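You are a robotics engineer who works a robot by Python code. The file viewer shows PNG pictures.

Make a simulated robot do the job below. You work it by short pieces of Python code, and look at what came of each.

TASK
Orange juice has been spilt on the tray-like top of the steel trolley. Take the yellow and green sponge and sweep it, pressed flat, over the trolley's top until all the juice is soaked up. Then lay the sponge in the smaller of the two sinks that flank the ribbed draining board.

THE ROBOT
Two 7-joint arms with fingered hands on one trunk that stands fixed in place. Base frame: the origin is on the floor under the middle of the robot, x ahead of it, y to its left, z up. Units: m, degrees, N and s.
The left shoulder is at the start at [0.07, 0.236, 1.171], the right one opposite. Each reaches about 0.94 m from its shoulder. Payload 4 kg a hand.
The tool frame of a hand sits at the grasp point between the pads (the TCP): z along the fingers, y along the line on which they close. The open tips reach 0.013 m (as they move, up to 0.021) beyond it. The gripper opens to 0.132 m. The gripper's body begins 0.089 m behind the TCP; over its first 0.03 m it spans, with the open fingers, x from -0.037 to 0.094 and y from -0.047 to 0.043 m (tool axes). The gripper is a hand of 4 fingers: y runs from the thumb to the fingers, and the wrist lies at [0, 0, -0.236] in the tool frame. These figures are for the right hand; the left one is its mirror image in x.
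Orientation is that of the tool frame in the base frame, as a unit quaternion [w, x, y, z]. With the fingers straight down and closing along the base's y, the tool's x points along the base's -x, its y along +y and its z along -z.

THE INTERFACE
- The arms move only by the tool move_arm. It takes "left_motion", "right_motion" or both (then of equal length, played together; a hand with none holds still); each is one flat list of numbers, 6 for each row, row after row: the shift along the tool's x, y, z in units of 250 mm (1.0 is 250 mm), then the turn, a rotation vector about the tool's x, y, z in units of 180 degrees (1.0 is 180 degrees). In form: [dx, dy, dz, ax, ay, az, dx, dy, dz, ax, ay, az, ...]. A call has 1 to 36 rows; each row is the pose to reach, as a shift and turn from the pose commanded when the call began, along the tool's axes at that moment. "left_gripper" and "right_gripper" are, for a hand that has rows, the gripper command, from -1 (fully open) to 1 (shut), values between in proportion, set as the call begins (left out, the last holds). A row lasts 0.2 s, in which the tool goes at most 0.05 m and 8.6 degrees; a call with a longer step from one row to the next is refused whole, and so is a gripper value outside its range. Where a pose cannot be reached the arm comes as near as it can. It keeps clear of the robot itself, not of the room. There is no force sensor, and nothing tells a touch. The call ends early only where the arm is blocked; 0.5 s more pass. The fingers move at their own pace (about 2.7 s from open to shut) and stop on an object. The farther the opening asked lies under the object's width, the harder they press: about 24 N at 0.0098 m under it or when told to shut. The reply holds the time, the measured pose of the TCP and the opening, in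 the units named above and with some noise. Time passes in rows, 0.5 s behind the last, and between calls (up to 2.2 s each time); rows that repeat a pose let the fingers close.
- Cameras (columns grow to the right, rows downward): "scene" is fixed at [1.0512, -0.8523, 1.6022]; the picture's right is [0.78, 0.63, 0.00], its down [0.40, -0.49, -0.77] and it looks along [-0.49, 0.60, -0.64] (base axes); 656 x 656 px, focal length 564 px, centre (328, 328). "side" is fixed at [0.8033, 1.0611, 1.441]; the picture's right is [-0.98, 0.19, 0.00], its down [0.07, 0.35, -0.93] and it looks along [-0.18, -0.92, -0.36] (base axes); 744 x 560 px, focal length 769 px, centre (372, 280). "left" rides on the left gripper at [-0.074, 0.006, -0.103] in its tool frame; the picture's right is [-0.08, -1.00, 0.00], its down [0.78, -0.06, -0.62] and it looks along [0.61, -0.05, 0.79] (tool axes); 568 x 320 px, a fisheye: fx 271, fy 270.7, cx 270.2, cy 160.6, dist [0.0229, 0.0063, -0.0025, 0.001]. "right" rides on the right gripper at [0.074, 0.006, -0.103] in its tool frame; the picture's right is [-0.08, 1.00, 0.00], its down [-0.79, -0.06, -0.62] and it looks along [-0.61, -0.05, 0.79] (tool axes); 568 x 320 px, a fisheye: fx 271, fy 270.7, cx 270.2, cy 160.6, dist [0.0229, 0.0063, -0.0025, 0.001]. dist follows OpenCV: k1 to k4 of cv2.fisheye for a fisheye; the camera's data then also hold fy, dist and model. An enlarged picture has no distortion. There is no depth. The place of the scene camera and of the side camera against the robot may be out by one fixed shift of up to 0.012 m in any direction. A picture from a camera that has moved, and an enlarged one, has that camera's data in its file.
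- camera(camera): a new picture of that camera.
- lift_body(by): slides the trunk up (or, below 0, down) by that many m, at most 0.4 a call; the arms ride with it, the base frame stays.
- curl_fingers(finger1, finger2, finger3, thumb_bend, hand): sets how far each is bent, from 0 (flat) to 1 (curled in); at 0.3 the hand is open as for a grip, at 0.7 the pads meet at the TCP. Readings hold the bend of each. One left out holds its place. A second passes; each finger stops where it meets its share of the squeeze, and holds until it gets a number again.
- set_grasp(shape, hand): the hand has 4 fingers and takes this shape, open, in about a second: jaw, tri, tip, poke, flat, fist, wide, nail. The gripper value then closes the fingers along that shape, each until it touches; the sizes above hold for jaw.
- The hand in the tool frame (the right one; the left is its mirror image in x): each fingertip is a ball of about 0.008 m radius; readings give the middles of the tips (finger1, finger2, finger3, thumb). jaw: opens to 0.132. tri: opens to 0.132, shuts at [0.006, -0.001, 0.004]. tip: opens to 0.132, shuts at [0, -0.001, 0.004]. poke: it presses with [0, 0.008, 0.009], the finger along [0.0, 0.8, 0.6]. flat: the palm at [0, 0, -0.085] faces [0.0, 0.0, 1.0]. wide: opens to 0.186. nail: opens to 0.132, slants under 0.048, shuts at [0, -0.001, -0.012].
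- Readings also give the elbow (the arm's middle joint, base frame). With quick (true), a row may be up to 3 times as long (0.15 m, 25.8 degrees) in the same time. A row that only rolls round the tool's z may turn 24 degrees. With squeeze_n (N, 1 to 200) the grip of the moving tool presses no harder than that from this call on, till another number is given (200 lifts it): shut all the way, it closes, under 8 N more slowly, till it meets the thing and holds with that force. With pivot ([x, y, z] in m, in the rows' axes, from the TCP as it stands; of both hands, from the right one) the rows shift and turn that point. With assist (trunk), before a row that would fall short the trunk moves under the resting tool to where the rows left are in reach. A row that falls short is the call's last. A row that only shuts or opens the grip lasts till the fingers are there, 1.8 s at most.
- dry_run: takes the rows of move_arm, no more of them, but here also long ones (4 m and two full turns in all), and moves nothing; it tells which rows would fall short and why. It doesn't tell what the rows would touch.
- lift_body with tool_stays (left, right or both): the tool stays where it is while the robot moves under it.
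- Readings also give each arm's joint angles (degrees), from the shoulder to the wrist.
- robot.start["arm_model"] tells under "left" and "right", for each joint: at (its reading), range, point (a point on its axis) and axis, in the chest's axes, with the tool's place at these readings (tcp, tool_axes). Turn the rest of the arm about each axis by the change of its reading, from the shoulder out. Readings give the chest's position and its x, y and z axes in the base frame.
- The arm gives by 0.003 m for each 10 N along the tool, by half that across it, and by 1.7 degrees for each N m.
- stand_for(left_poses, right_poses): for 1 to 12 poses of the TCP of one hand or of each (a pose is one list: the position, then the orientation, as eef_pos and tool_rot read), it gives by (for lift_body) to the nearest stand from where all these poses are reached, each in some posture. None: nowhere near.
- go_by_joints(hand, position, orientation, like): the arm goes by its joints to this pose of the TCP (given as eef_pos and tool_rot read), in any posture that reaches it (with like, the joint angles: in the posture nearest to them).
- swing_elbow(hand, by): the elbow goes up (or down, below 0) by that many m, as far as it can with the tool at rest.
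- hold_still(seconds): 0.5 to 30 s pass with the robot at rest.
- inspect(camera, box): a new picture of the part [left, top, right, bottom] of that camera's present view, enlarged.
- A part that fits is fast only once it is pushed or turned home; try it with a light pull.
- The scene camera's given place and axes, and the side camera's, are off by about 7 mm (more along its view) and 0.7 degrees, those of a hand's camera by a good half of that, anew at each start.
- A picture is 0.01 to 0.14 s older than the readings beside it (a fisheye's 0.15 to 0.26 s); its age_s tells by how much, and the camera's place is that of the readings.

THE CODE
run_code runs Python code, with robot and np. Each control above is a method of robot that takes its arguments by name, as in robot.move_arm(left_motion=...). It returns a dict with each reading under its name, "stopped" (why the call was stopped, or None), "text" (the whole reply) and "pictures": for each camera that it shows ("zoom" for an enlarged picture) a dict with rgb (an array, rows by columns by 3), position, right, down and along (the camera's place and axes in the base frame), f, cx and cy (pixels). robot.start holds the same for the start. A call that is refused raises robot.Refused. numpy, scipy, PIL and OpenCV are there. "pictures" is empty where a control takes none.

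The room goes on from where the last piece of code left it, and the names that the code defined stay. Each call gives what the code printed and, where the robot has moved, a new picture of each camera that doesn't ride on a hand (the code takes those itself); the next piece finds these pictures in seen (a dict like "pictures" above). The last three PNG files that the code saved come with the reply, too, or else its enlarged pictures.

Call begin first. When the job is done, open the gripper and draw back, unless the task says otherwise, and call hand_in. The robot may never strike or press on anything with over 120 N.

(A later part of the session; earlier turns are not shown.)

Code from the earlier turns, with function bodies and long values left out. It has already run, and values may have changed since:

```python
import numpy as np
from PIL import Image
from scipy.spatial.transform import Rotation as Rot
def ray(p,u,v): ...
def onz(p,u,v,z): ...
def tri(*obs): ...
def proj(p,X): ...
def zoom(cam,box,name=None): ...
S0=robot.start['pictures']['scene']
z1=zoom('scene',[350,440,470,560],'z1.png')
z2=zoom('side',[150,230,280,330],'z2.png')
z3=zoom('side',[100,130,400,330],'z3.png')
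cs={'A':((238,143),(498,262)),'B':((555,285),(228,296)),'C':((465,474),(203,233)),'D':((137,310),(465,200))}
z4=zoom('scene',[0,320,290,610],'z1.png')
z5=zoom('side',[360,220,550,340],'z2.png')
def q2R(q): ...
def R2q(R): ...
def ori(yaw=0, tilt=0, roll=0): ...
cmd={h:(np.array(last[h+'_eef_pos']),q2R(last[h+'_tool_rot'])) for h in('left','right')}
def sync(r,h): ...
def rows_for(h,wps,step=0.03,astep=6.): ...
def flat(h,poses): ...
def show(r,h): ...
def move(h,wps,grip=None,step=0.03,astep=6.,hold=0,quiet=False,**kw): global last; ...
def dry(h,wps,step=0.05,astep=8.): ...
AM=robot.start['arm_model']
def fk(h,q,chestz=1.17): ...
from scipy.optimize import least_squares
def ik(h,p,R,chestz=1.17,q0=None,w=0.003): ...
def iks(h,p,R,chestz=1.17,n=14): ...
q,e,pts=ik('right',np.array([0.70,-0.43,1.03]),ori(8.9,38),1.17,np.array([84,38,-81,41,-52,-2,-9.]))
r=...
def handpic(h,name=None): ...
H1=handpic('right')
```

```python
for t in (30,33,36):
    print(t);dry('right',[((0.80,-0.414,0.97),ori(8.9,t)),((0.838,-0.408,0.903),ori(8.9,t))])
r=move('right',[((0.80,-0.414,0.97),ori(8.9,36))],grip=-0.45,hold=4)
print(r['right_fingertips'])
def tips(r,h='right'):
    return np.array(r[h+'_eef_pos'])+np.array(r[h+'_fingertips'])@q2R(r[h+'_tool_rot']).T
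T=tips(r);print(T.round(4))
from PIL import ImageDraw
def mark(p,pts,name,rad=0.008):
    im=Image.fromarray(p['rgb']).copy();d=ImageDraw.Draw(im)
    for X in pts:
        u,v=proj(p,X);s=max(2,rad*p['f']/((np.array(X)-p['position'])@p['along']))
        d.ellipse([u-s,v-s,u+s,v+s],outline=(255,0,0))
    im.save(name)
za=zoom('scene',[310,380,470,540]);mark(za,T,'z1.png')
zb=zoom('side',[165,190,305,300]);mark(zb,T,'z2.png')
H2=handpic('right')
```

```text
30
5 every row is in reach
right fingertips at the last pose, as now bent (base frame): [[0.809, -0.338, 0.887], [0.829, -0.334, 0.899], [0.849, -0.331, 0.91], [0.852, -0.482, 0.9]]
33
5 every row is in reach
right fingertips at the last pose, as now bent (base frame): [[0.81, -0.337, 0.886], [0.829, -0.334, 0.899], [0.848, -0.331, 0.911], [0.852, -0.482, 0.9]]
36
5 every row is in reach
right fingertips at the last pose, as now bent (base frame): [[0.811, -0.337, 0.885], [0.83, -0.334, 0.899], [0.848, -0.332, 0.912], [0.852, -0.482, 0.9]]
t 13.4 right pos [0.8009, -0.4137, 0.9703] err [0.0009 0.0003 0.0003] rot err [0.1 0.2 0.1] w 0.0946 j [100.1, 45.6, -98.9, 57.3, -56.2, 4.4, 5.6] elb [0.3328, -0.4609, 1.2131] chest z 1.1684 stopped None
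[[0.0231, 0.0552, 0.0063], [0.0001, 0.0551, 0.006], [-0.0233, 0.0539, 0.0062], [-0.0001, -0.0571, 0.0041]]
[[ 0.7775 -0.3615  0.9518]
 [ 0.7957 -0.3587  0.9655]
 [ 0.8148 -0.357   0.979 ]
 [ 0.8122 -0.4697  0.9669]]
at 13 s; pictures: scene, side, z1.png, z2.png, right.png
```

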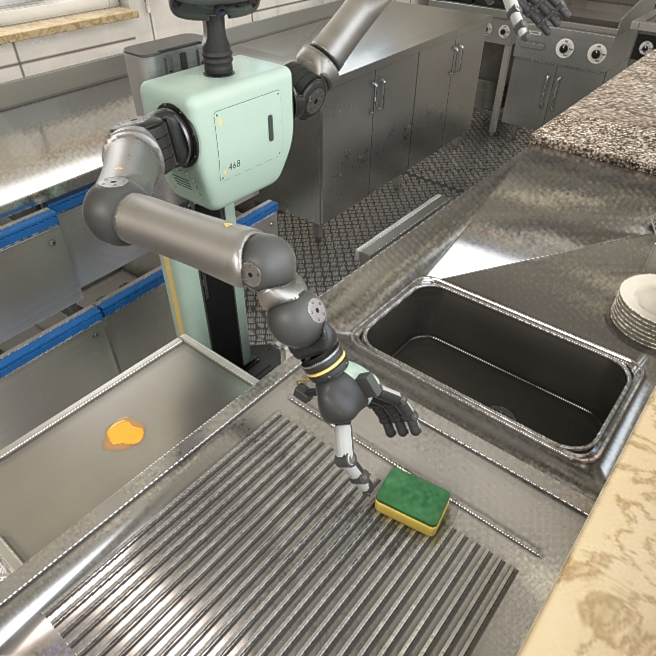

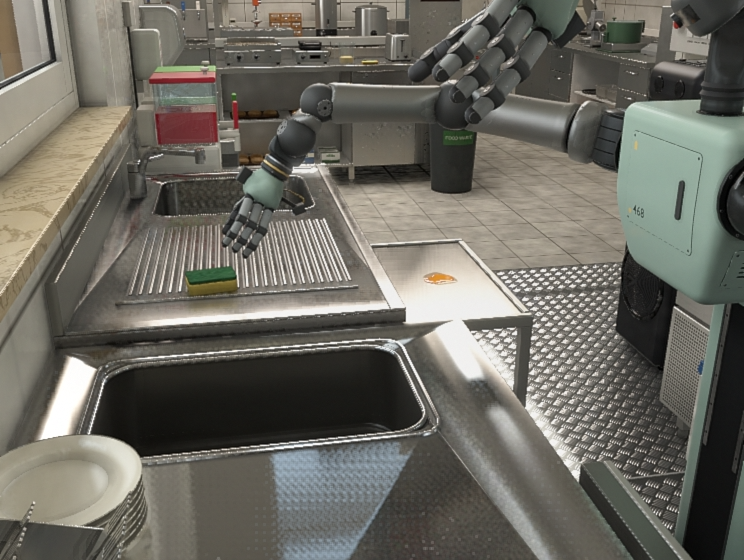

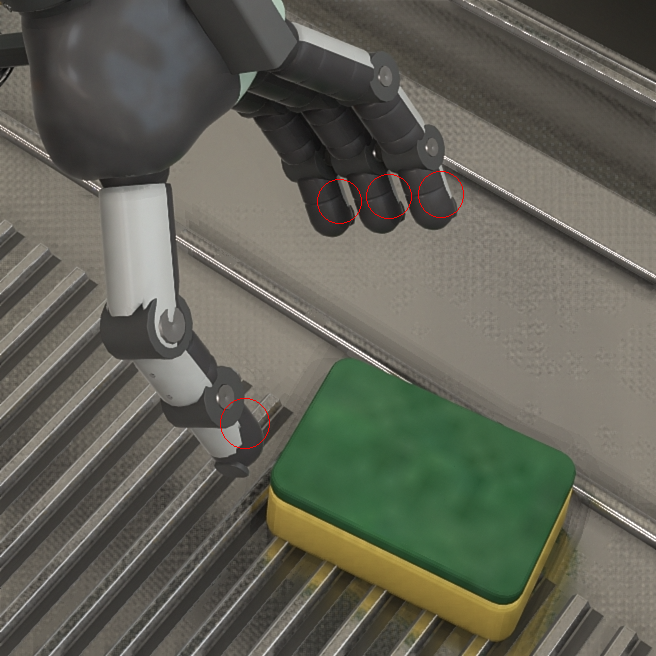

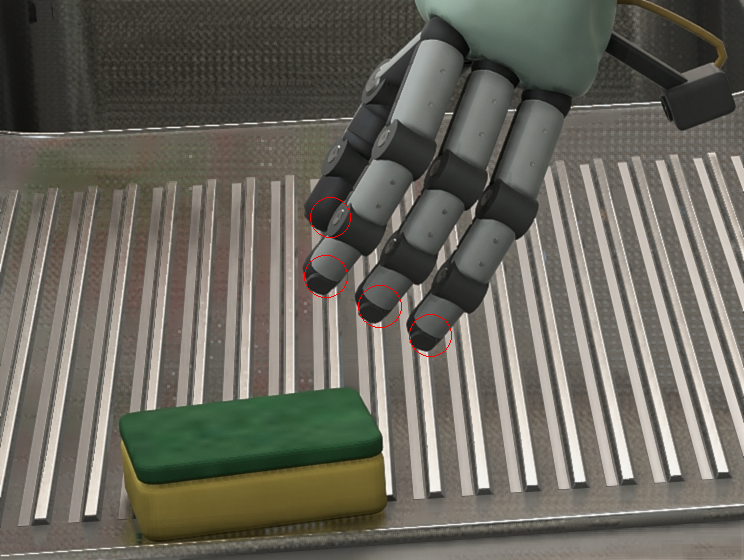

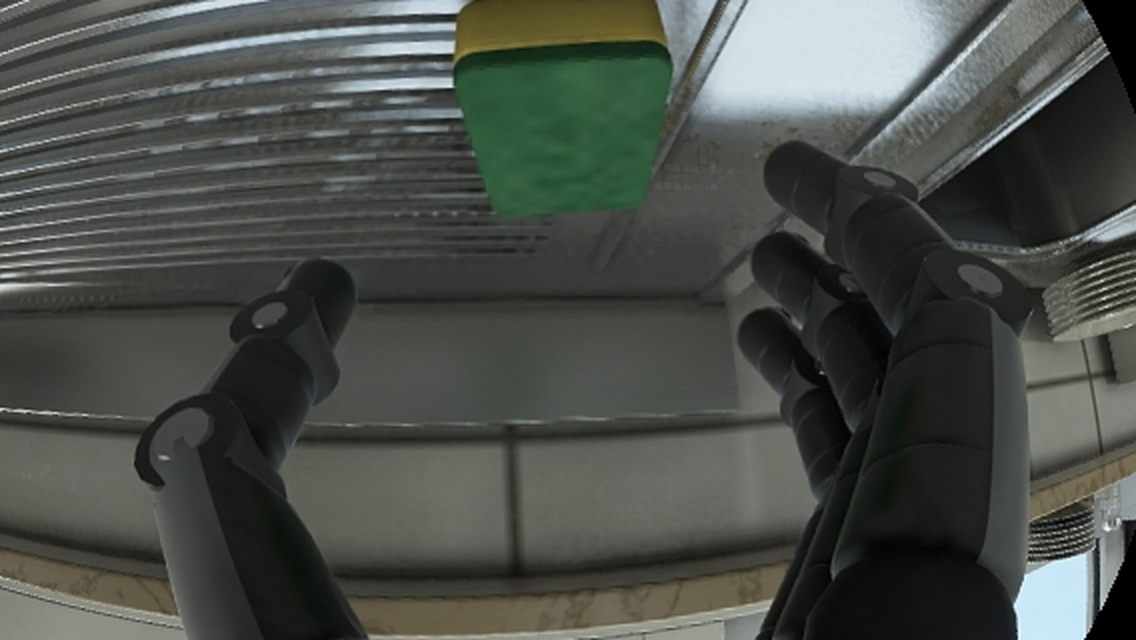

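```python
obs=[((333,213),(427,332)),((381,210),(376,303)),((433,206),(323,274))]
offs=[]
for (a,b),t in zip(obs,T):
    X,e=tri((za,*a),(zb,*b));offs.append(t-X);print(X,e,(t-X).round(4))
off=np.mean(offs,0);print('off',off)
# hand camera: top corners
hc={'D':((497,55),(452,60)),'A':((617,46),(672,40)),'B':((611,149),(644,208)),'C':((513,154),(494,216))}
for k,(a,b) in hc.items():
    print(k,tri((H1,a[0]/2,a[1]/2),(H2,b[0]/2,b[1]/2),(z1,*cs[k][0])),onz(H2,b[0]/2,b[1]/2,0.901).round(4))
print([ (proj(H2,t)*2).round(0) for t in T])
# sponge height
print(tri((z1,137,385),(z2,465,270)), )
for z in (0.868,0.871,0.874): print(z,onz(z1,455,532,z).round(4),onz(z2,232,372,z).round(4),onz(z2,502,338,z).round(4))
for t in (24,26,28):
    print(t);dry('right',[((0.80,-0.414,0.97),ori(8.9,t)),((0.84,-0.406,0.90),ori(8.9,t))])
```

```text
[ 0.7787 -0.3671  0.9513] [0.0002, 0.0002] [-0.0012  0.0056  0.0005]
[ 0.7969 -0.3653  0.9648] [0.0003, 0.0003] [-0.0012  0.0066  0.0007]
[ 0.8156 -0.3628  0.9783] [0.0005, 0.0005] [-0.0008  0.0058  0.0007]
off [-0.00109241  0.0060092   0.00063199]
D (array([ 0.8029, -0.4369,  0.89  ]), [0.0009, 0.0007, 0.0003]) [ 0.7913 -0.4368  0.901 ]
A (array([ 0.7927, -0.3726,  0.8879]), [0.0011, 0.001, 0.0011]) [ 0.7796 -0.3782  0.901 ]
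B (array([ 0.8866, -0.3584,  0.8951]), [0.0023, 0.0021, 0.0044]) [ 0.8775 -0.3596  0.901 ]
C (array([ 0.8971, -0.4239,  0.8948]), [0.0015, 0.0011, 0.0026]) [ 0.8862 -0.4232  0.901 ]
[array([776., 202.]), array([762., 284.]), array([743., 353.]), array([326., 316.])]
(array([ 0.8101, -0.4475,  0.8753]), [0.001, 0.001])
0.868 [ 0.8974 -0.4268  0.868 ] [ 0.8917 -0.3813  0.868 ] [ 0.7976 -0.3961  0.868 ]
0.871 [ 0.8981 -0.4285  0.871 ] [ 0.8912 -0.3738  0.871 ] [ 0.7977 -0.3884  0.871 ]
0.874 [ 0.8987 -0.4303  0.874 ] [ 0.8907 -0.3662  0.874 ] [ 0.7977 -0.3808  0.874 ]
24
4 every row is in reach
right fingertips at the last pose, as now bent (base frame): [[0.813, -0.355, 0.885], [0.834, -0.351, 0.894], [0.855, -0.348, 0.904], [0.85, -0.462, 0.896]]
26
4 every row is in reach
right fingertips at the last pose, as now bent (base frame): [[0.814, -0.355, 0.884], [0.834, -0.351, 0.895], [0.855, -0.348, 0.905], [0.851, -0.462, 0.896]]
28
3 every row is in reach
right fingertips at the last pose, as now bent (base frame): [[0.814, -0.354, 0.884], [0.834, -0.351, 0.895], [0.854, -0.348, 0.905], [0.851, -0.462, 0.896]]
at 13 s; pictures: scene, side
```

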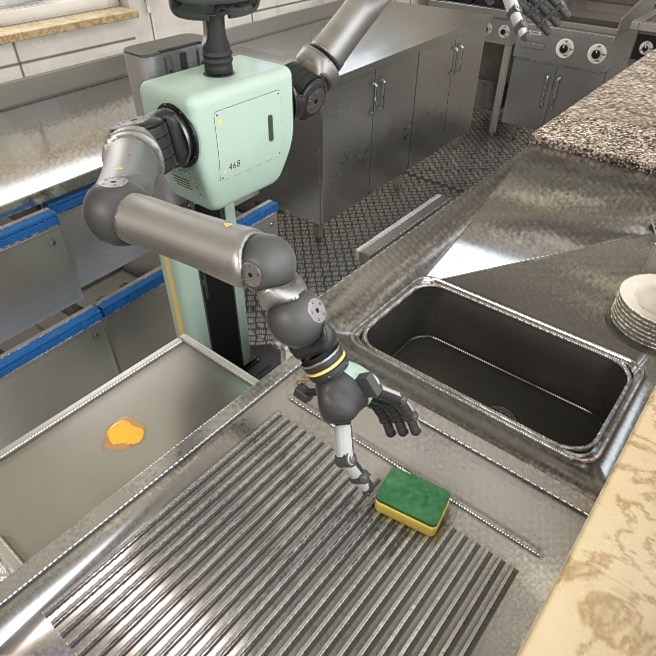

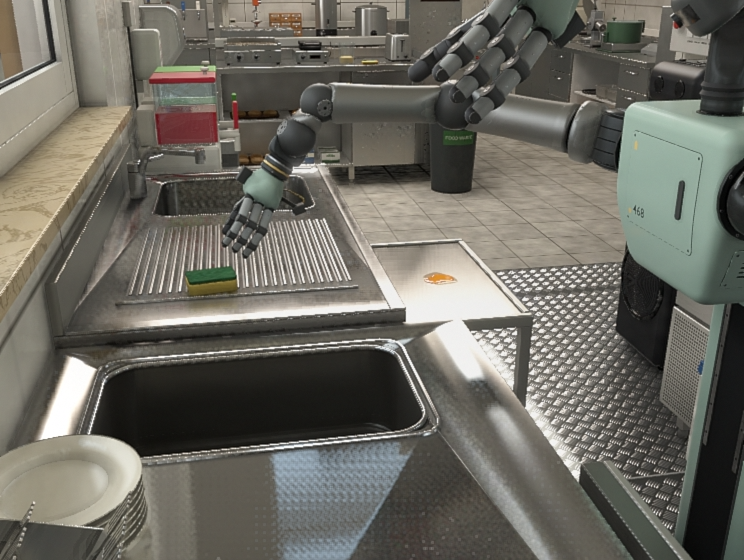

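```python
print('rod',tri((S0,290,397),(z3,640,420))[0]+off,tri((S0,541,553),(z3,40,462))[0]+off)
print('trolley far corner',onz(z5,400,121,0.806)+off, 'far rim',onz(z4,25,520,0.806)+off)
r=move('right',[((0.82,-0.405,0.96),ori(8.9,24)),((0.842,-0.4012,0.925),ori(8.9,24))],grip=-0.36,step=0.015,astep=4,hold=2)
T=tips(r);print(T.round(4))
za=zoom('scene',[350,420,480,550]);mark(za,T-off,'z1.png')
zb=zoom('side',[155,210,285,310]);mark(zb,T-off,'z2.png')
H2=handpic('right')
```

```text
rod [ 0.56020759 -0.3499908   0.87463199] [ 1.02550759 -0.3511908   0.87453199]
trolley far corner [ 0.19914733 -0.8058469   0.80663199] far rim [ 0.40079276 -0.80269392  0.80663199]
t 18.1 right pos [0.8453, -0.402, 0.9252] err [ 0.0033 -0.0008  0.0002] rot err [ 0.1 -0.1  0. ] w 0.0909 j [81.6, 17.8, 4.1, 11.7, -28.5, -69.8, -88.5] elb [0.4022, -0.3439, 1.1513] chest z 1.1682 stopped None
[[ 0.8191 -0.3526  0.9099]
 [ 0.8396 -0.3492  0.9204]
 [ 0.8601 -0.3456  0.9295]
 [ 0.8552 -0.4561  0.921 ]]
at 18 s; pictures: scene, side, z1.png, z2.png, right.png
```

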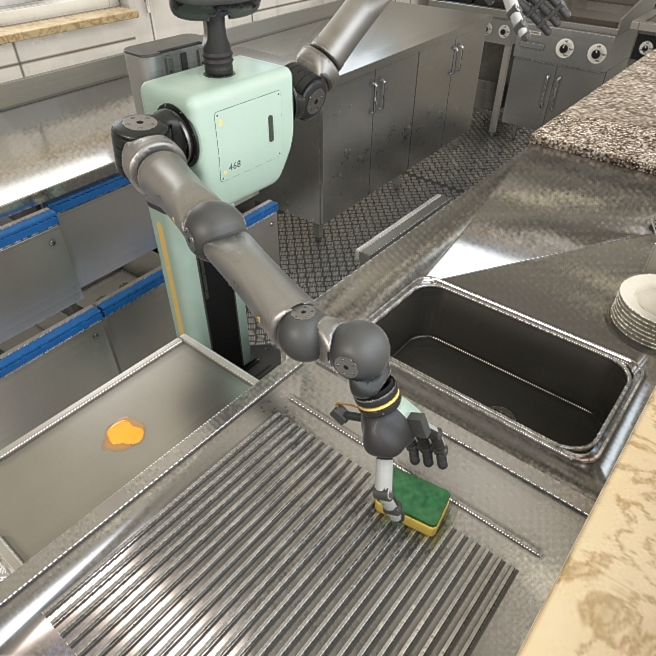

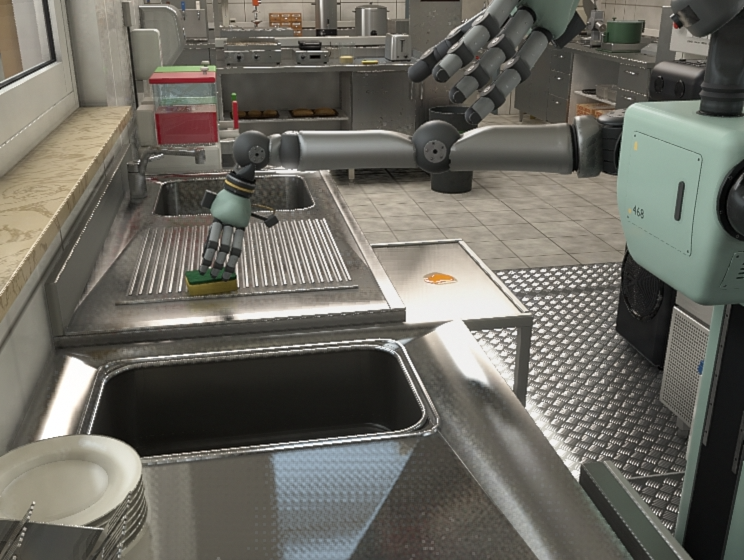

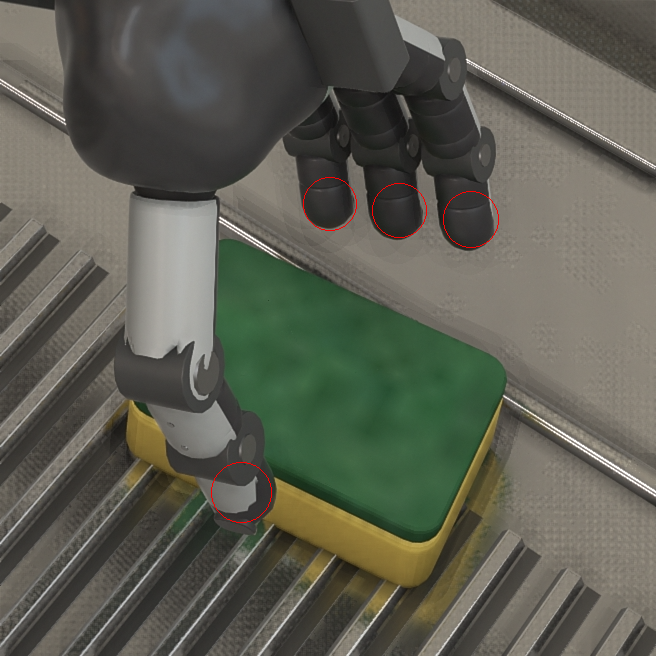

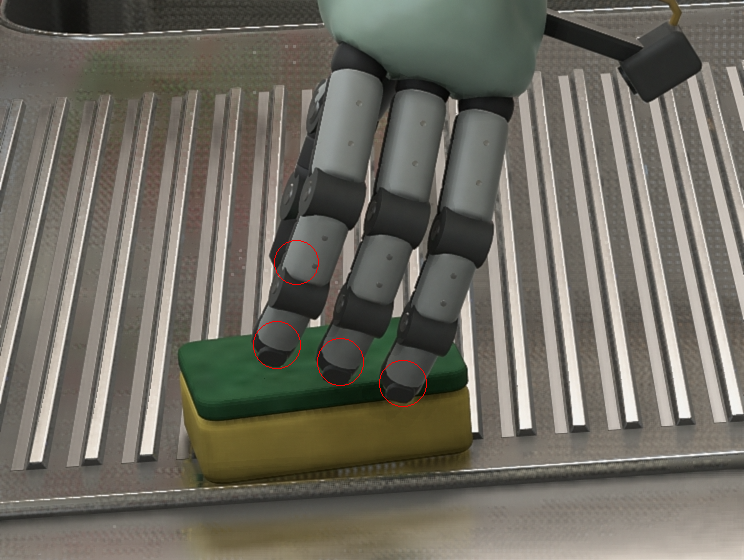

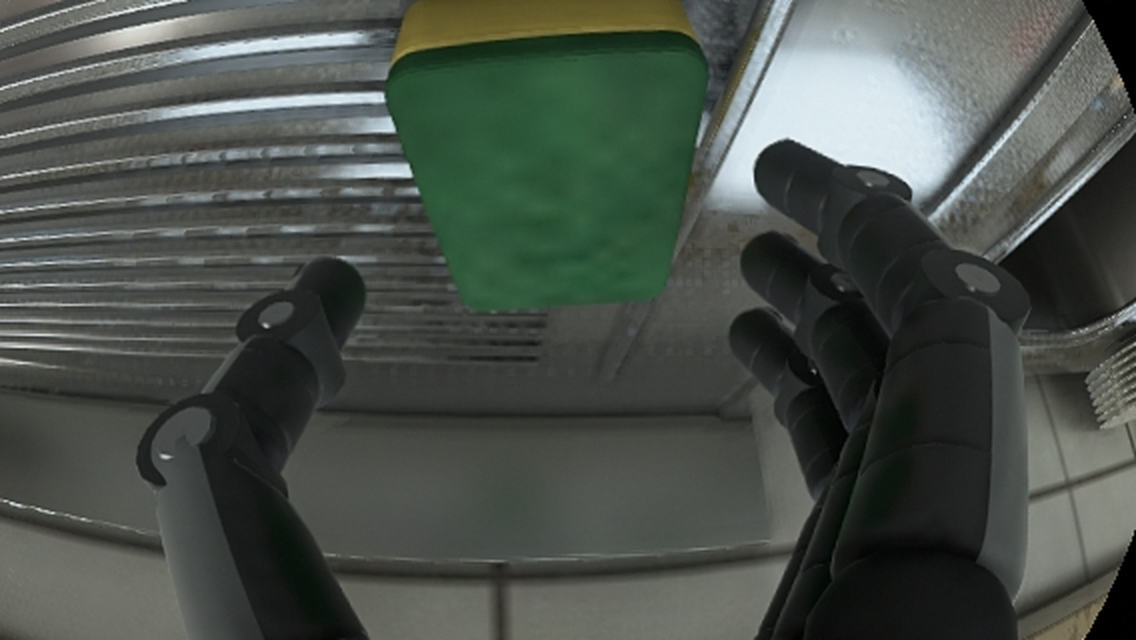

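```python
r=move('right',[((0.841,-0.4008,0.922),ori(8.9,25))],grip=-0.24,hold=2)
r=move('right',[((0.841,-0.4008,0.9005),ori(8.9,25))],step=0.006,hold=1)
T=tips(r);print(T.round(4))
za=zoom('scene',[350,420,480,550]);mark(za,T-off,'z1.png')
zb=zoom('side',[155,210,285,310]);mark(zb,T-off,'z2.png')
H2=handpic('right')
```

```text
t 19.8 right pos [0.8408, -0.4018, 0.922] err [-0.0002 -0.001   0.    ] rot err [0.1 0.1 0.1] w 0.0817 j [76.7, 18.0, 6.3, 20.6, -34.3, -72.8, -83.3] elb [0.4011, -0.3479, 1.1223] chest z 1.1658 stopped None
t 21.2 right pos [0.8413, -0.4005, 0.9003] err [ 0.0003  0.0003 -0.0002] rot err [ 0.3  0.1 -0. ] w 0.0819 j [75.2, 18.0, 5.7, 19.9, -33.2, -70.5, -84.1] elb [0.3954, -0.3476, 1.1098] chest z 1.1658 stopped None
[[ 0.8157 -0.3551  0.8854]
 [ 0.836  -0.352   0.8965]
 [ 0.8554 -0.3483  0.9061]
 [ 0.8511 -0.4499  0.8965]]
at 21 s; pictures: scene, side, z1.png, z2.png, right.png
```

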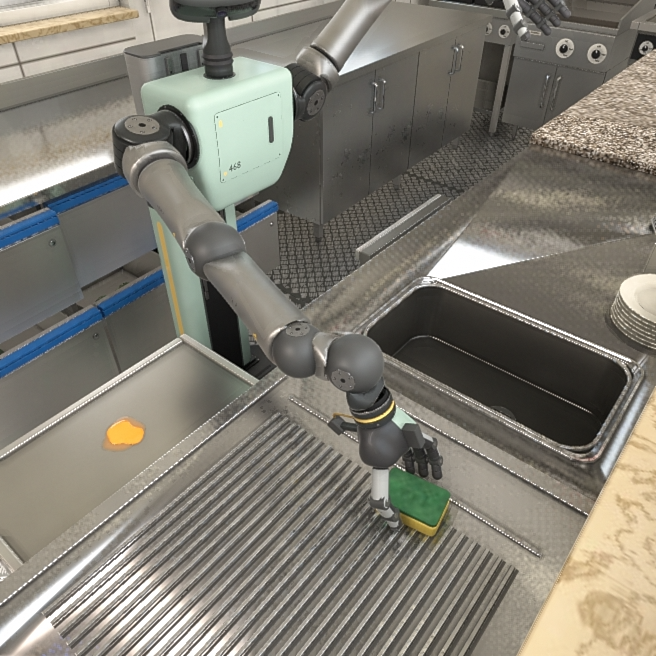

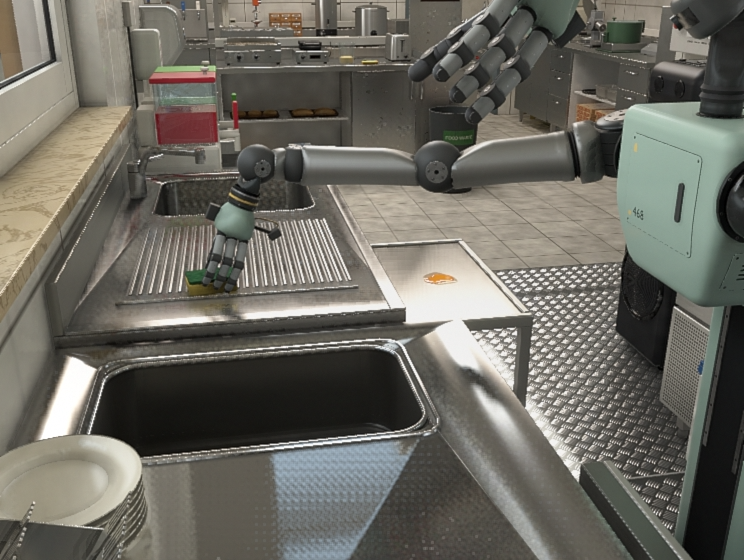

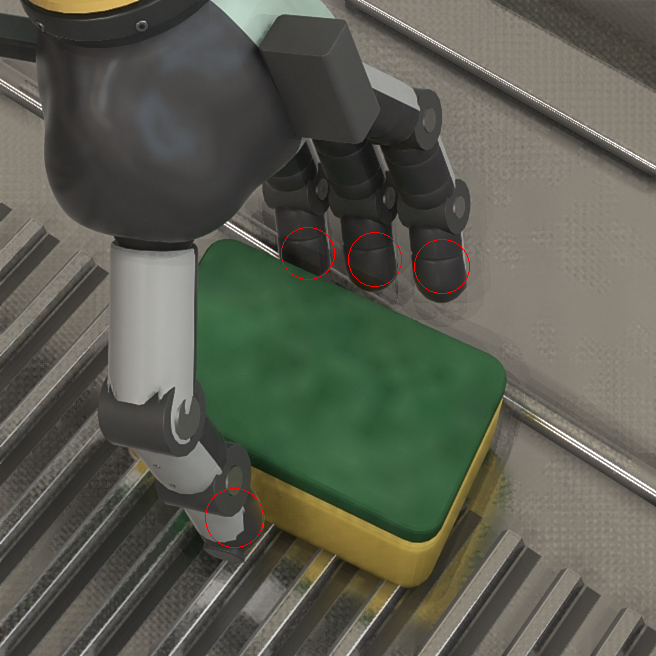

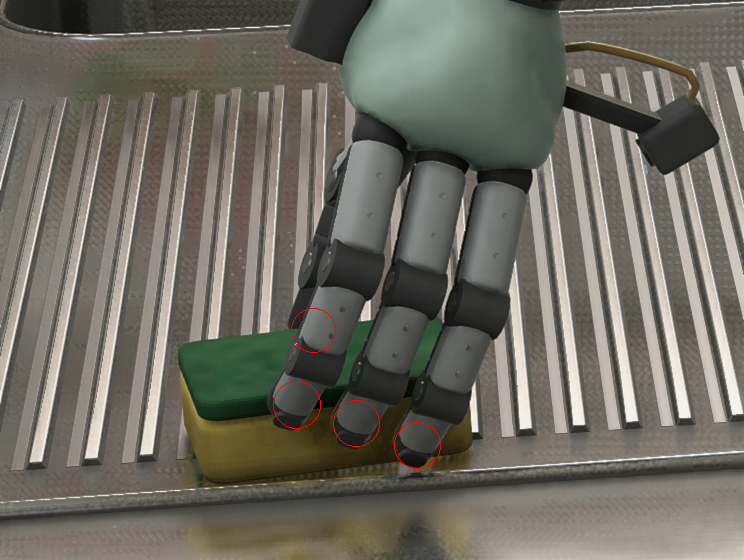

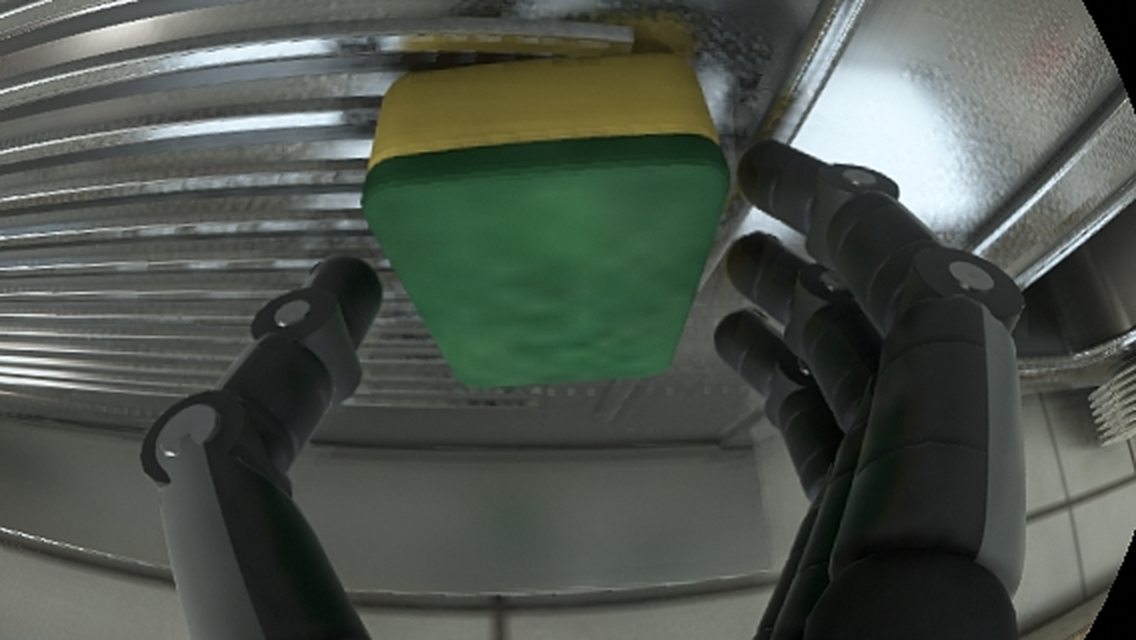

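```python
r=move('right',[((0.841,-0.4008,0.8992),None)])
r=move('right',[((0.841,-0.4008,0.8992),None)],grip=1,squeeze_n=10,hold=5)
print(r['right_fingertips'],r['right_bend'])
T=tips(r);print(T.round(4))
za=zoom('scene',[350,420,480,550]);mark(za,T-off,'z1.png')
zb=zoom('side',[155,210,285,310]);mark(zb,T-off,'z2.png')
H2=handpic('right')
```

```text
t 21.7 right pos [0.841, -0.4007, 0.899] err [ 0.      0.0001 -0.0002] rot err [ 0.3  0.1 -0. ] w 0.0819 j [75.1, 18.0, 5.7, 19.9, -33.2, -70.4, -84.1] elb [0.3954, -0.3476, 1.1098] chest z 1.1658 stopped None
t 24.4 right pos [0.841, -0.4006, 0.8994] err [0.     0.0002 0.0002] rot err [ 0.3  0.1 -0. ] w 0.0453 j [75.1, 18.0, 5.7, 19.9, -33.3, -70.4, -84.1] elb [0.3954, -0.3476, 1.1098] chest z 1.1658 stopped None
[[0.0234, 0.0197, 0.006], [0.0005, 0.0195, 0.0058], [-0.0228, 0.0174, 0.0059], [0.0001, -0.0462, 0.0028]] [0.62, 0.63, 0.64, 0.49]
[[ 0.8195 -0.3839  0.8842]
 [ 0.84   -0.381   0.894 ]
 [ 0.8612 -0.3799  0.9037]
 [ 0.8492 -0.4461  0.8966]]
at 26 s; pictures: scene, side, z1.png, z2.png, right.png
```

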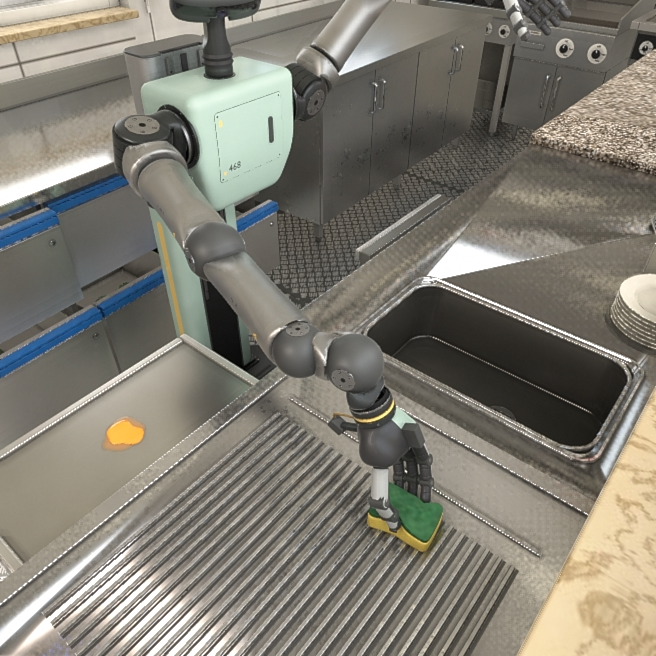

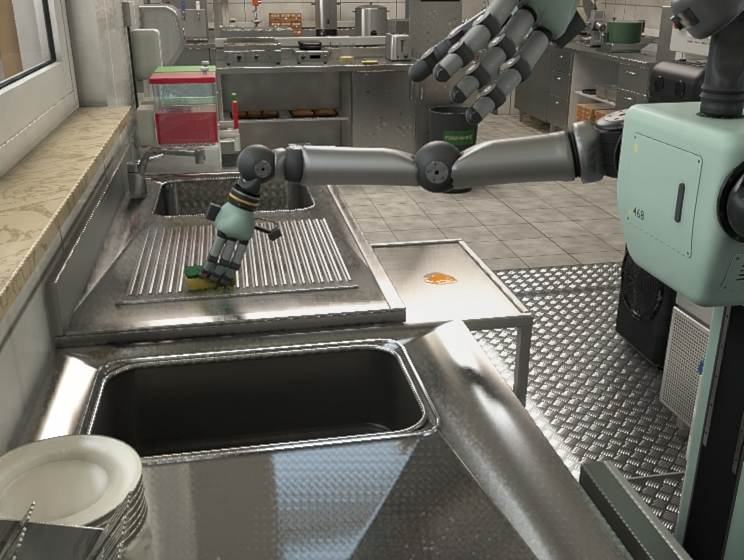

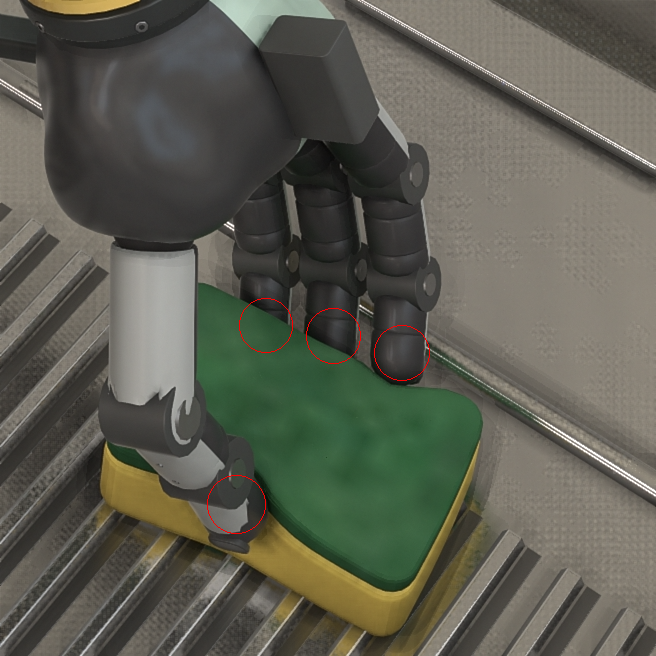

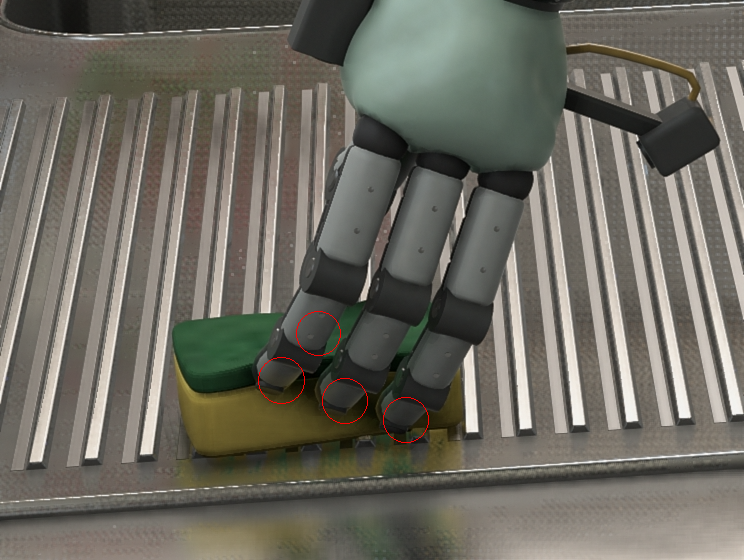

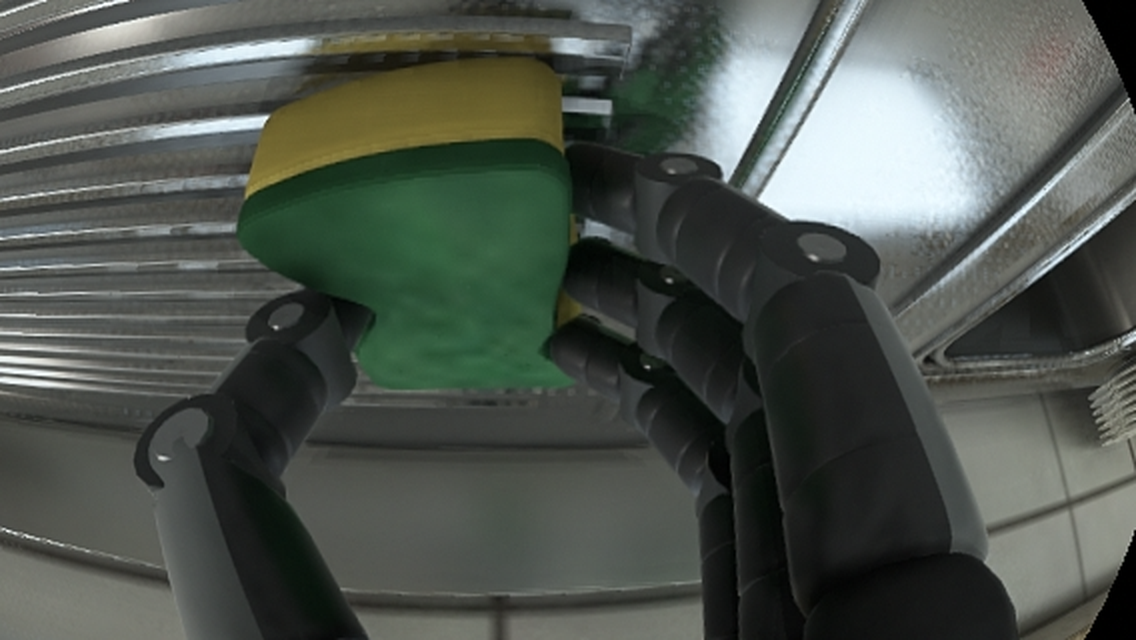

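```python
r=move('right',[((0.838,-0.401,0.93),None)],step=0.008)
r=move('right',[((0.79,-0.41,0.99),None)],step=0.02)
print(r['right_fingertips'],r['right_bend'])
zb=zoom('side',[165,170,305,280],'z2.png')
H2=handpic('right')
```

```text
t 27.1 right pos [0.8385, -0.401, 0.9298] err [ 0.0005  0.     -0.0002] rot err [ 0.3  0.1 -0. ] w 0.0271 j [76.4, 18.2, 6.8, 22.6, -37.2, -74.3, -80.5] elb [0.3965, -0.3493, 1.1185] chest z 1.1658 stopped None
t 28.4 right pos [0.7879, -0.4104, 0.9911] err [-0.0021 -0.0004  0.0011] rot err [ 0. -0.  0.] w 0.0266 j [72.3, 15.9, 24.4, 41.4, -63.8, -94.8, -62.0] elb [0.393, -0.3417, 1.0927] chest z 1.1658 stopped None
[[0.0225, 0.0009, 0.0063], [-0.0005, 0.0007, 0.0056], [-0.0228, -0.0026, 0.0033], [0.0002, -0.0445, 0.0044]] [0.72, 0.73, 0.74, 0.49]
at 28 s; pictures: scene, side, z2.png, right.png
```

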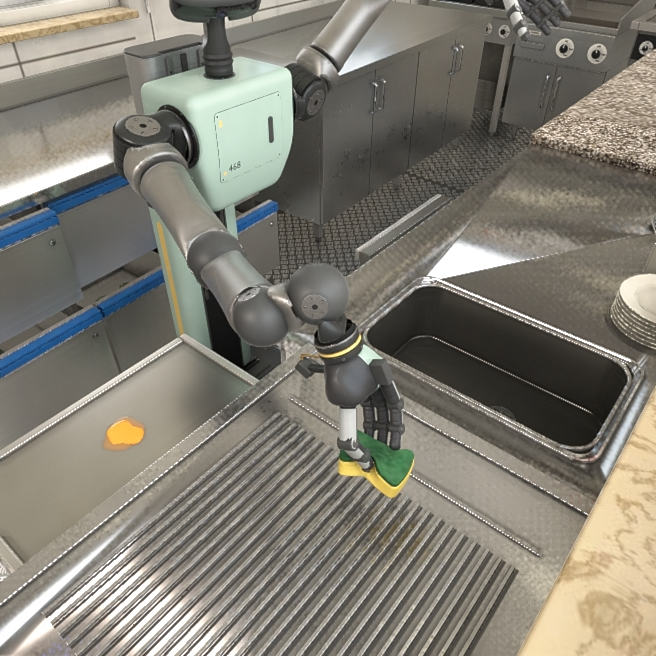

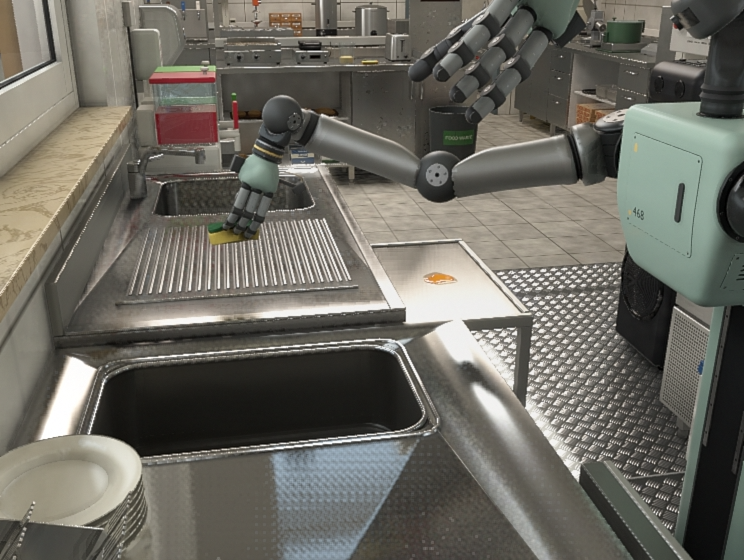

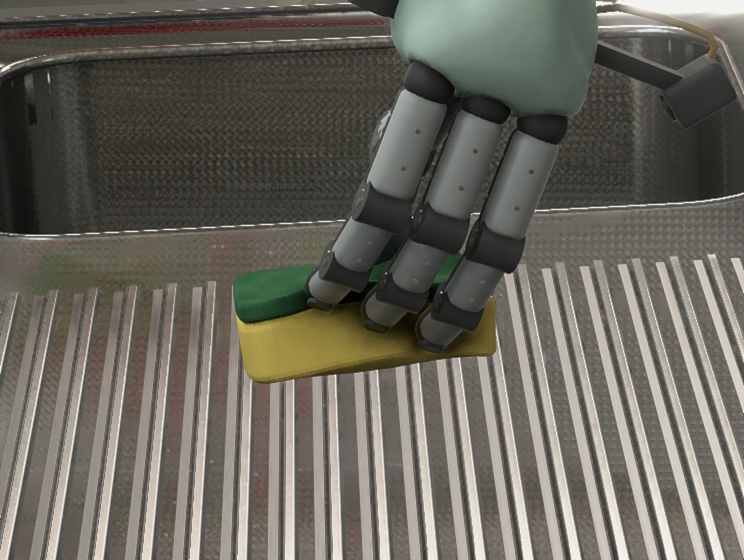

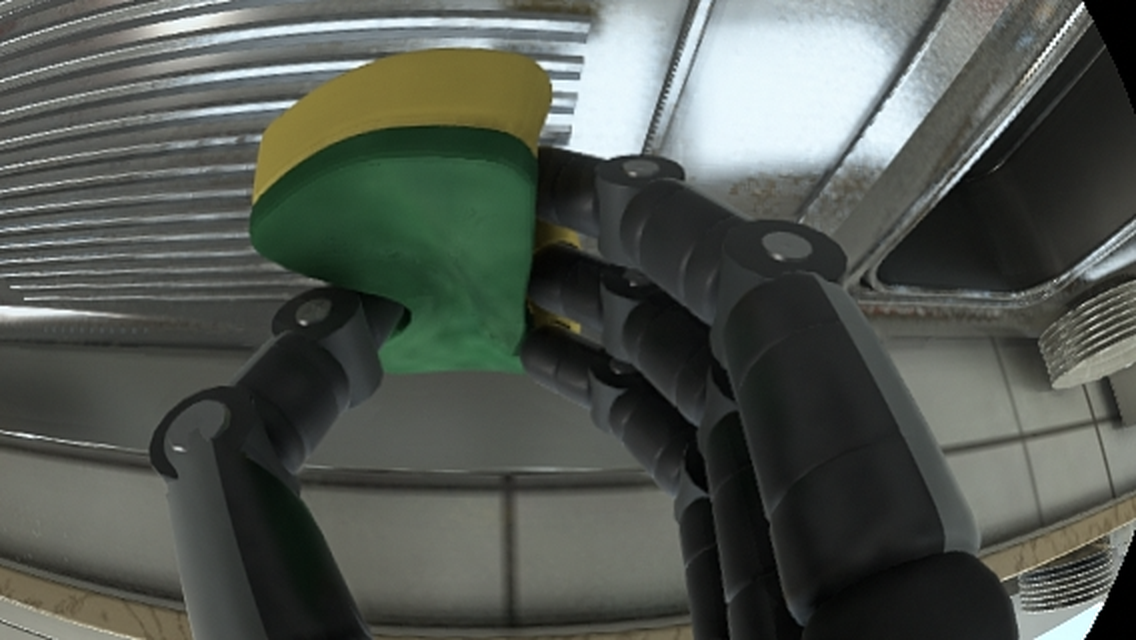

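```python
r=robot.swing_elbow(hand='right',by=0.12);show(r,'right');print(r['text'][:300])
```

```text
t 30.7 right pos [0.7897, -0.41, 0.991] err [-0.0003  0.      0.001 ] rot err [0.2 0.1 0.1] w 0.0266 j [93.4, 27.6, -46.5, 17.4, -80.6, -32.6, -28.3] elb [0.385, -0.375, 1.2059] chest z 1.1671 stopped None
t: 30.7
left_eef_pos: [0.598, 0.3628, 1.3633]
left_tool_rot: [0.424, 0.0, 0.906, 0.0]
left_grip_width: 0.1318
left_shape: jaw
left_bend: [0.3, 0.3, 0.3, 0.3]
left_fingertips: [[-0.0233, 0.0736, 0.0057], [-0.0003, 0.0742, 0.0052], [0.0222, 0.0743, 0.0048], [0.0001, -0.0761, 0.0036]]
left_joint angles
at 31 s; pictures: scene, side
```

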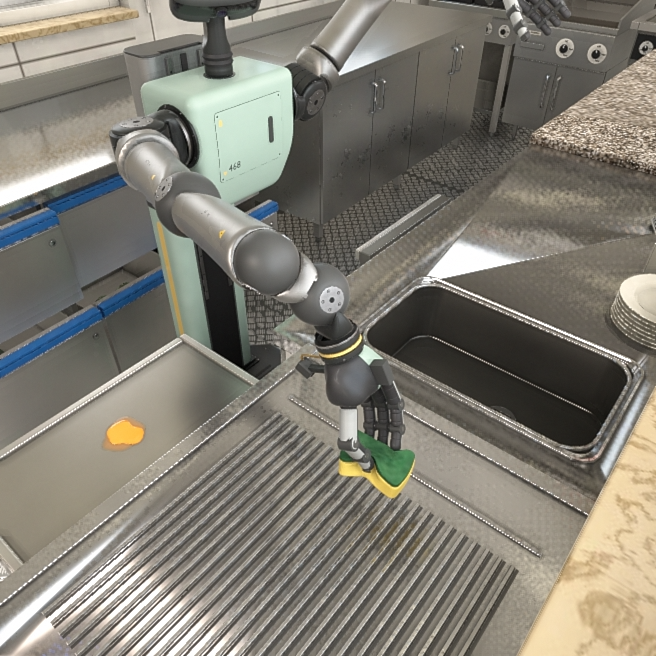

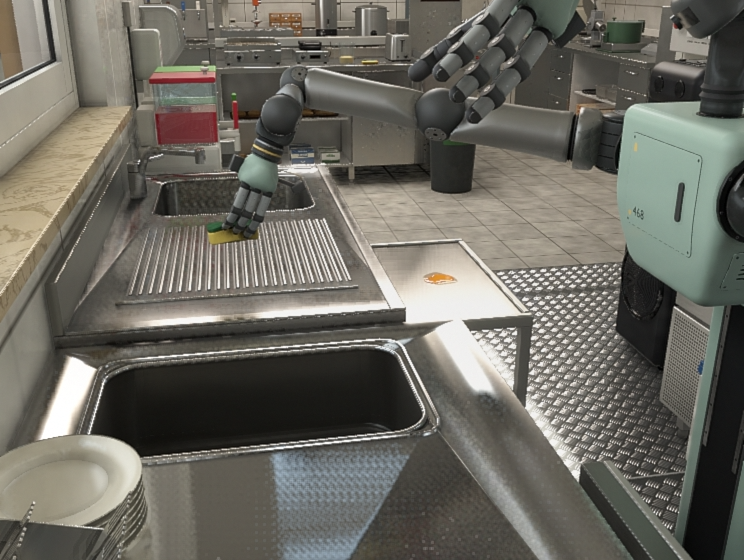

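```python
zj=zoom('scene',[85,395,165,475],'z1.png')
print([ (onz(z4,u,v,0.797)+off).round(3) for u,v in [(230,290),(262,298),(325,262),(322,232),(288,217),(243,245)]])
wp=[((0.68,-0.48,1.03),ori(5,25)),((0.50,-0.62,1.02),ori(0,25)),((0.36,-0.685,0.98),ori(0,25)),((0.35,-0.685,0.90),ori(0,25))]
d=dry('right',wp)
if 'every row' in d['text']:
    r=move('right',wp[:1],step=0.025)
    r=move('right',wp[1:3],step=0.025)
    r=move('right',wp[3:],step=0.02)
    T=tips(r)
    za=zoom('scene',[0,350,200,550]);mark(za,T-off,'z2.png')
    zb=zoom('side',[360,180,520,300]);mark(zb,T-off,'z3.png')
```

```text
[array([ 0.332, -0.603,  0.798]), array([ 0.358, -0.592,  0.798]), array([ 0.367, -0.538,  0.798]), array([ 0.339, -0.52 ,  0.798]), array([ 0.303, -0.528,  0.798]), array([ 0.3  , -0.57 ,  0.798])]
14 right hand would fall short: row 8, 9, 10, 11, 12, 13, 14 (row 8: joint 3, 5 at its end (1 is at the shoulder); short by 0.012 m and 0.0 degrees; another posture of the arm reaches the last pose; with assist the robot looks for a place from which the rows are in reach)
right fingertips at the last pose, as now bent (base frame): [[0.332, -0.684, 0.885], [0.352, -0.684, 0.895], [0.373, -0.687, 0.906], [0.352, -0.729, 0.896]]
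at 31 s; pictures: scene, side, z1.png
```

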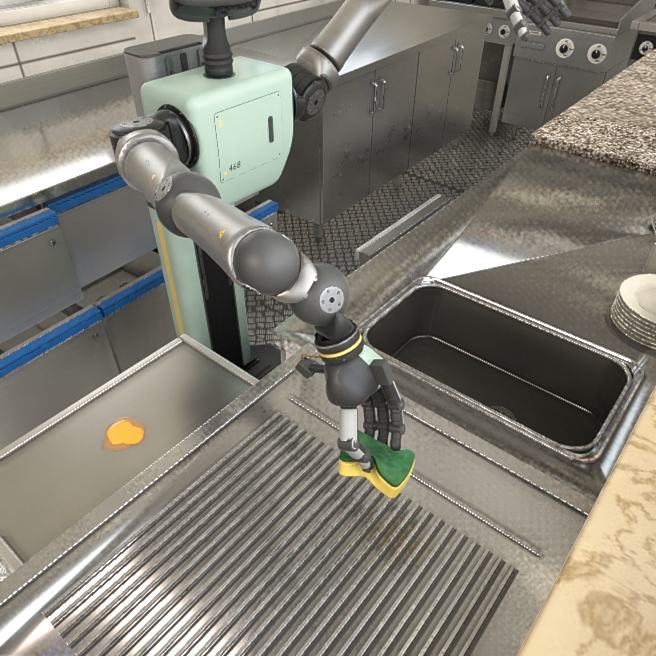

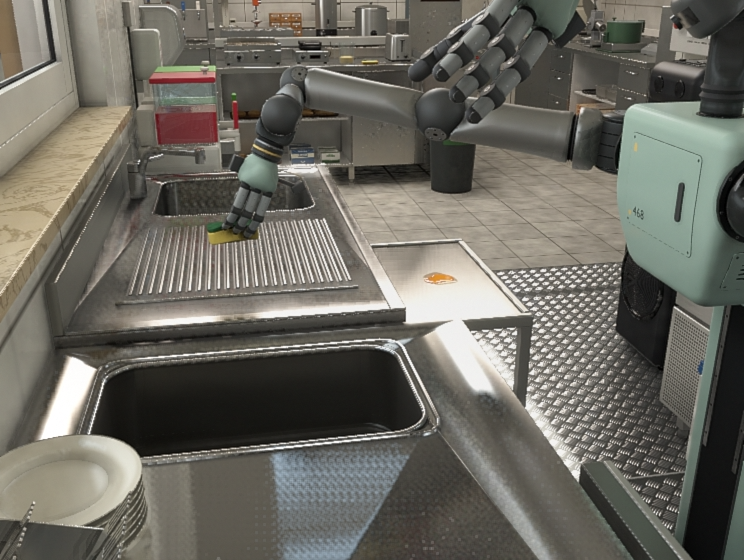

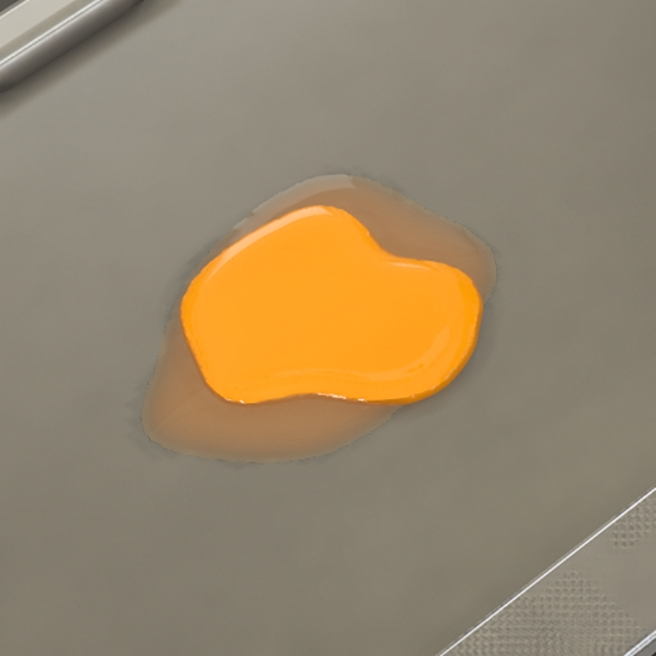

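```python
q=np.array([100,45,-98,57,-56,4,5.])
for p,R in [((0.72,-0.45,1.04),ori(5,25)),((0.6,-0.55,1.04),ori(0,25)),((0.50,-0.62,1.02),ori(0,25)),((0.36,-0.685,0.98),ori(0,25)),((0.35,-0.685,0.90),ori(0,25)),((0.35,-0.685,0.825),ori(0,25)),((0.35,-0.70,0.82),ori(0,0)),((0.335,-0.47,0.82),ori(0,0))]:
    q,e,pts=ik('right',np.array(p),R,1.167,q,w=0.01);print(p,q.round(0),round(e,4),pts[3].round(2))
```

```text
(0.72, -0.45, 1.04) [ 119.   46. -117.   61.  -69.   16.   13.] 0.0001 [ 0.3  -0.47  1.28]
(0.6, -0.55, 1.04) [ 130.   69. -117.   80.  -78.    7.   10.] 0.0002 [ 0.19 -0.55  1.25]
(0.5, -0.62, 1.02) [ 166.   84. -147.   86.  -84.    5.   -0.] 0.0047 [ 0.11 -0.58  1.21]
(0.36, -0.685, 0.98) [ 156.   86. -147.   59.  -84.   13.  -28.] 0.1194 [ 0.11 -0.58  1.2 ]
(0.35, -0.685, 0.9) [ 46. 119. -69. 101. -42.  19.  -3.] 0.0 [-0.02 -0.55  1.27]
(0.35, -0.685, 0.825) [ 38. 114. -75.  99. -27.  16.  -1.] 0.0 [ 0.01 -0.56  1.26]
(0.35, -0.7, 0.82) [-18. 113. -24.  83. -49.  27.   2.] 0.0 [ 0.14 -0.56  1.28]
(0.335, -0.47, 0.82) [ -9. 115. -19. 125. -53.   5.  35.] 0.0001 [ 0.12 -0.55  1.3 ]
at 31 s; pictures: none, as the robot has not moved
```

```python
r=move('right',[((0.72,-0.45,1.05),ori(5,25))],step=0.025)
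q,e,pts=ik('right',np.array([0.40,-0.68,1.02]),ori(0,25),1.167,np.array([46,119,-69,101,-42,19,-3.]),w=0.01);print(q.round(0),e,pts[3])
qa=np.array(r['right_joint angles'])
for s in np.linspace(0,1,7):
    p,R,pts=fk('right',qa+(q-qa)*s);print(p.round(2),R[:,2].round(2),pts[3].round(2))
```

```text
t 33.1 right pos [0.7194, -0.4491, 1.0502] err [-0.0006  0.0009  0.0002] rot err [-0.1 -0.2 -0.1] w 0.0266 j [107.7, 47.2, -87.5, 55.3, -84.2, -0.5, 3.4] elb [0.3193, -0.4688, 1.2414] chest z 1.1636 stopped None
[ 29. 122. -41.  95. -52.  29.   2.] 3.074574888613719e-05 [ 0.00878782 -0.53971985  1.32589778]
[ 0.72 -0.45  1.06] [ 0.43  0.03 -0.9 ] [ 0.32 -0.47  1.25]
[ 0.68 -0.49  0.98] [ 0.41  0.17 -0.89] [ 0.27 -0.52  1.19]
[ 0.62 -0.55  0.92] [ 0.43  0.23 -0.87] [ 0.2  -0.56  1.16]
[ 0.55 -0.61  0.91] [ 0.47  0.21 -0.86] [ 0.13 -0.58  1.16]
[ 0.48 -0.66  0.92] [ 0.48  0.15 -0.86] [ 0.07 -0.58  1.2 ]
[ 0.43 -0.69  0.97] [ 0.47  0.07 -0.88] [ 0.02 -0.57  1.26]
[ 0.4  -0.68  1.02] [ 0.42  0.   -0.91] [ 0.01 -0.54  1.33]
at 33 s; pictures: scene, side
```

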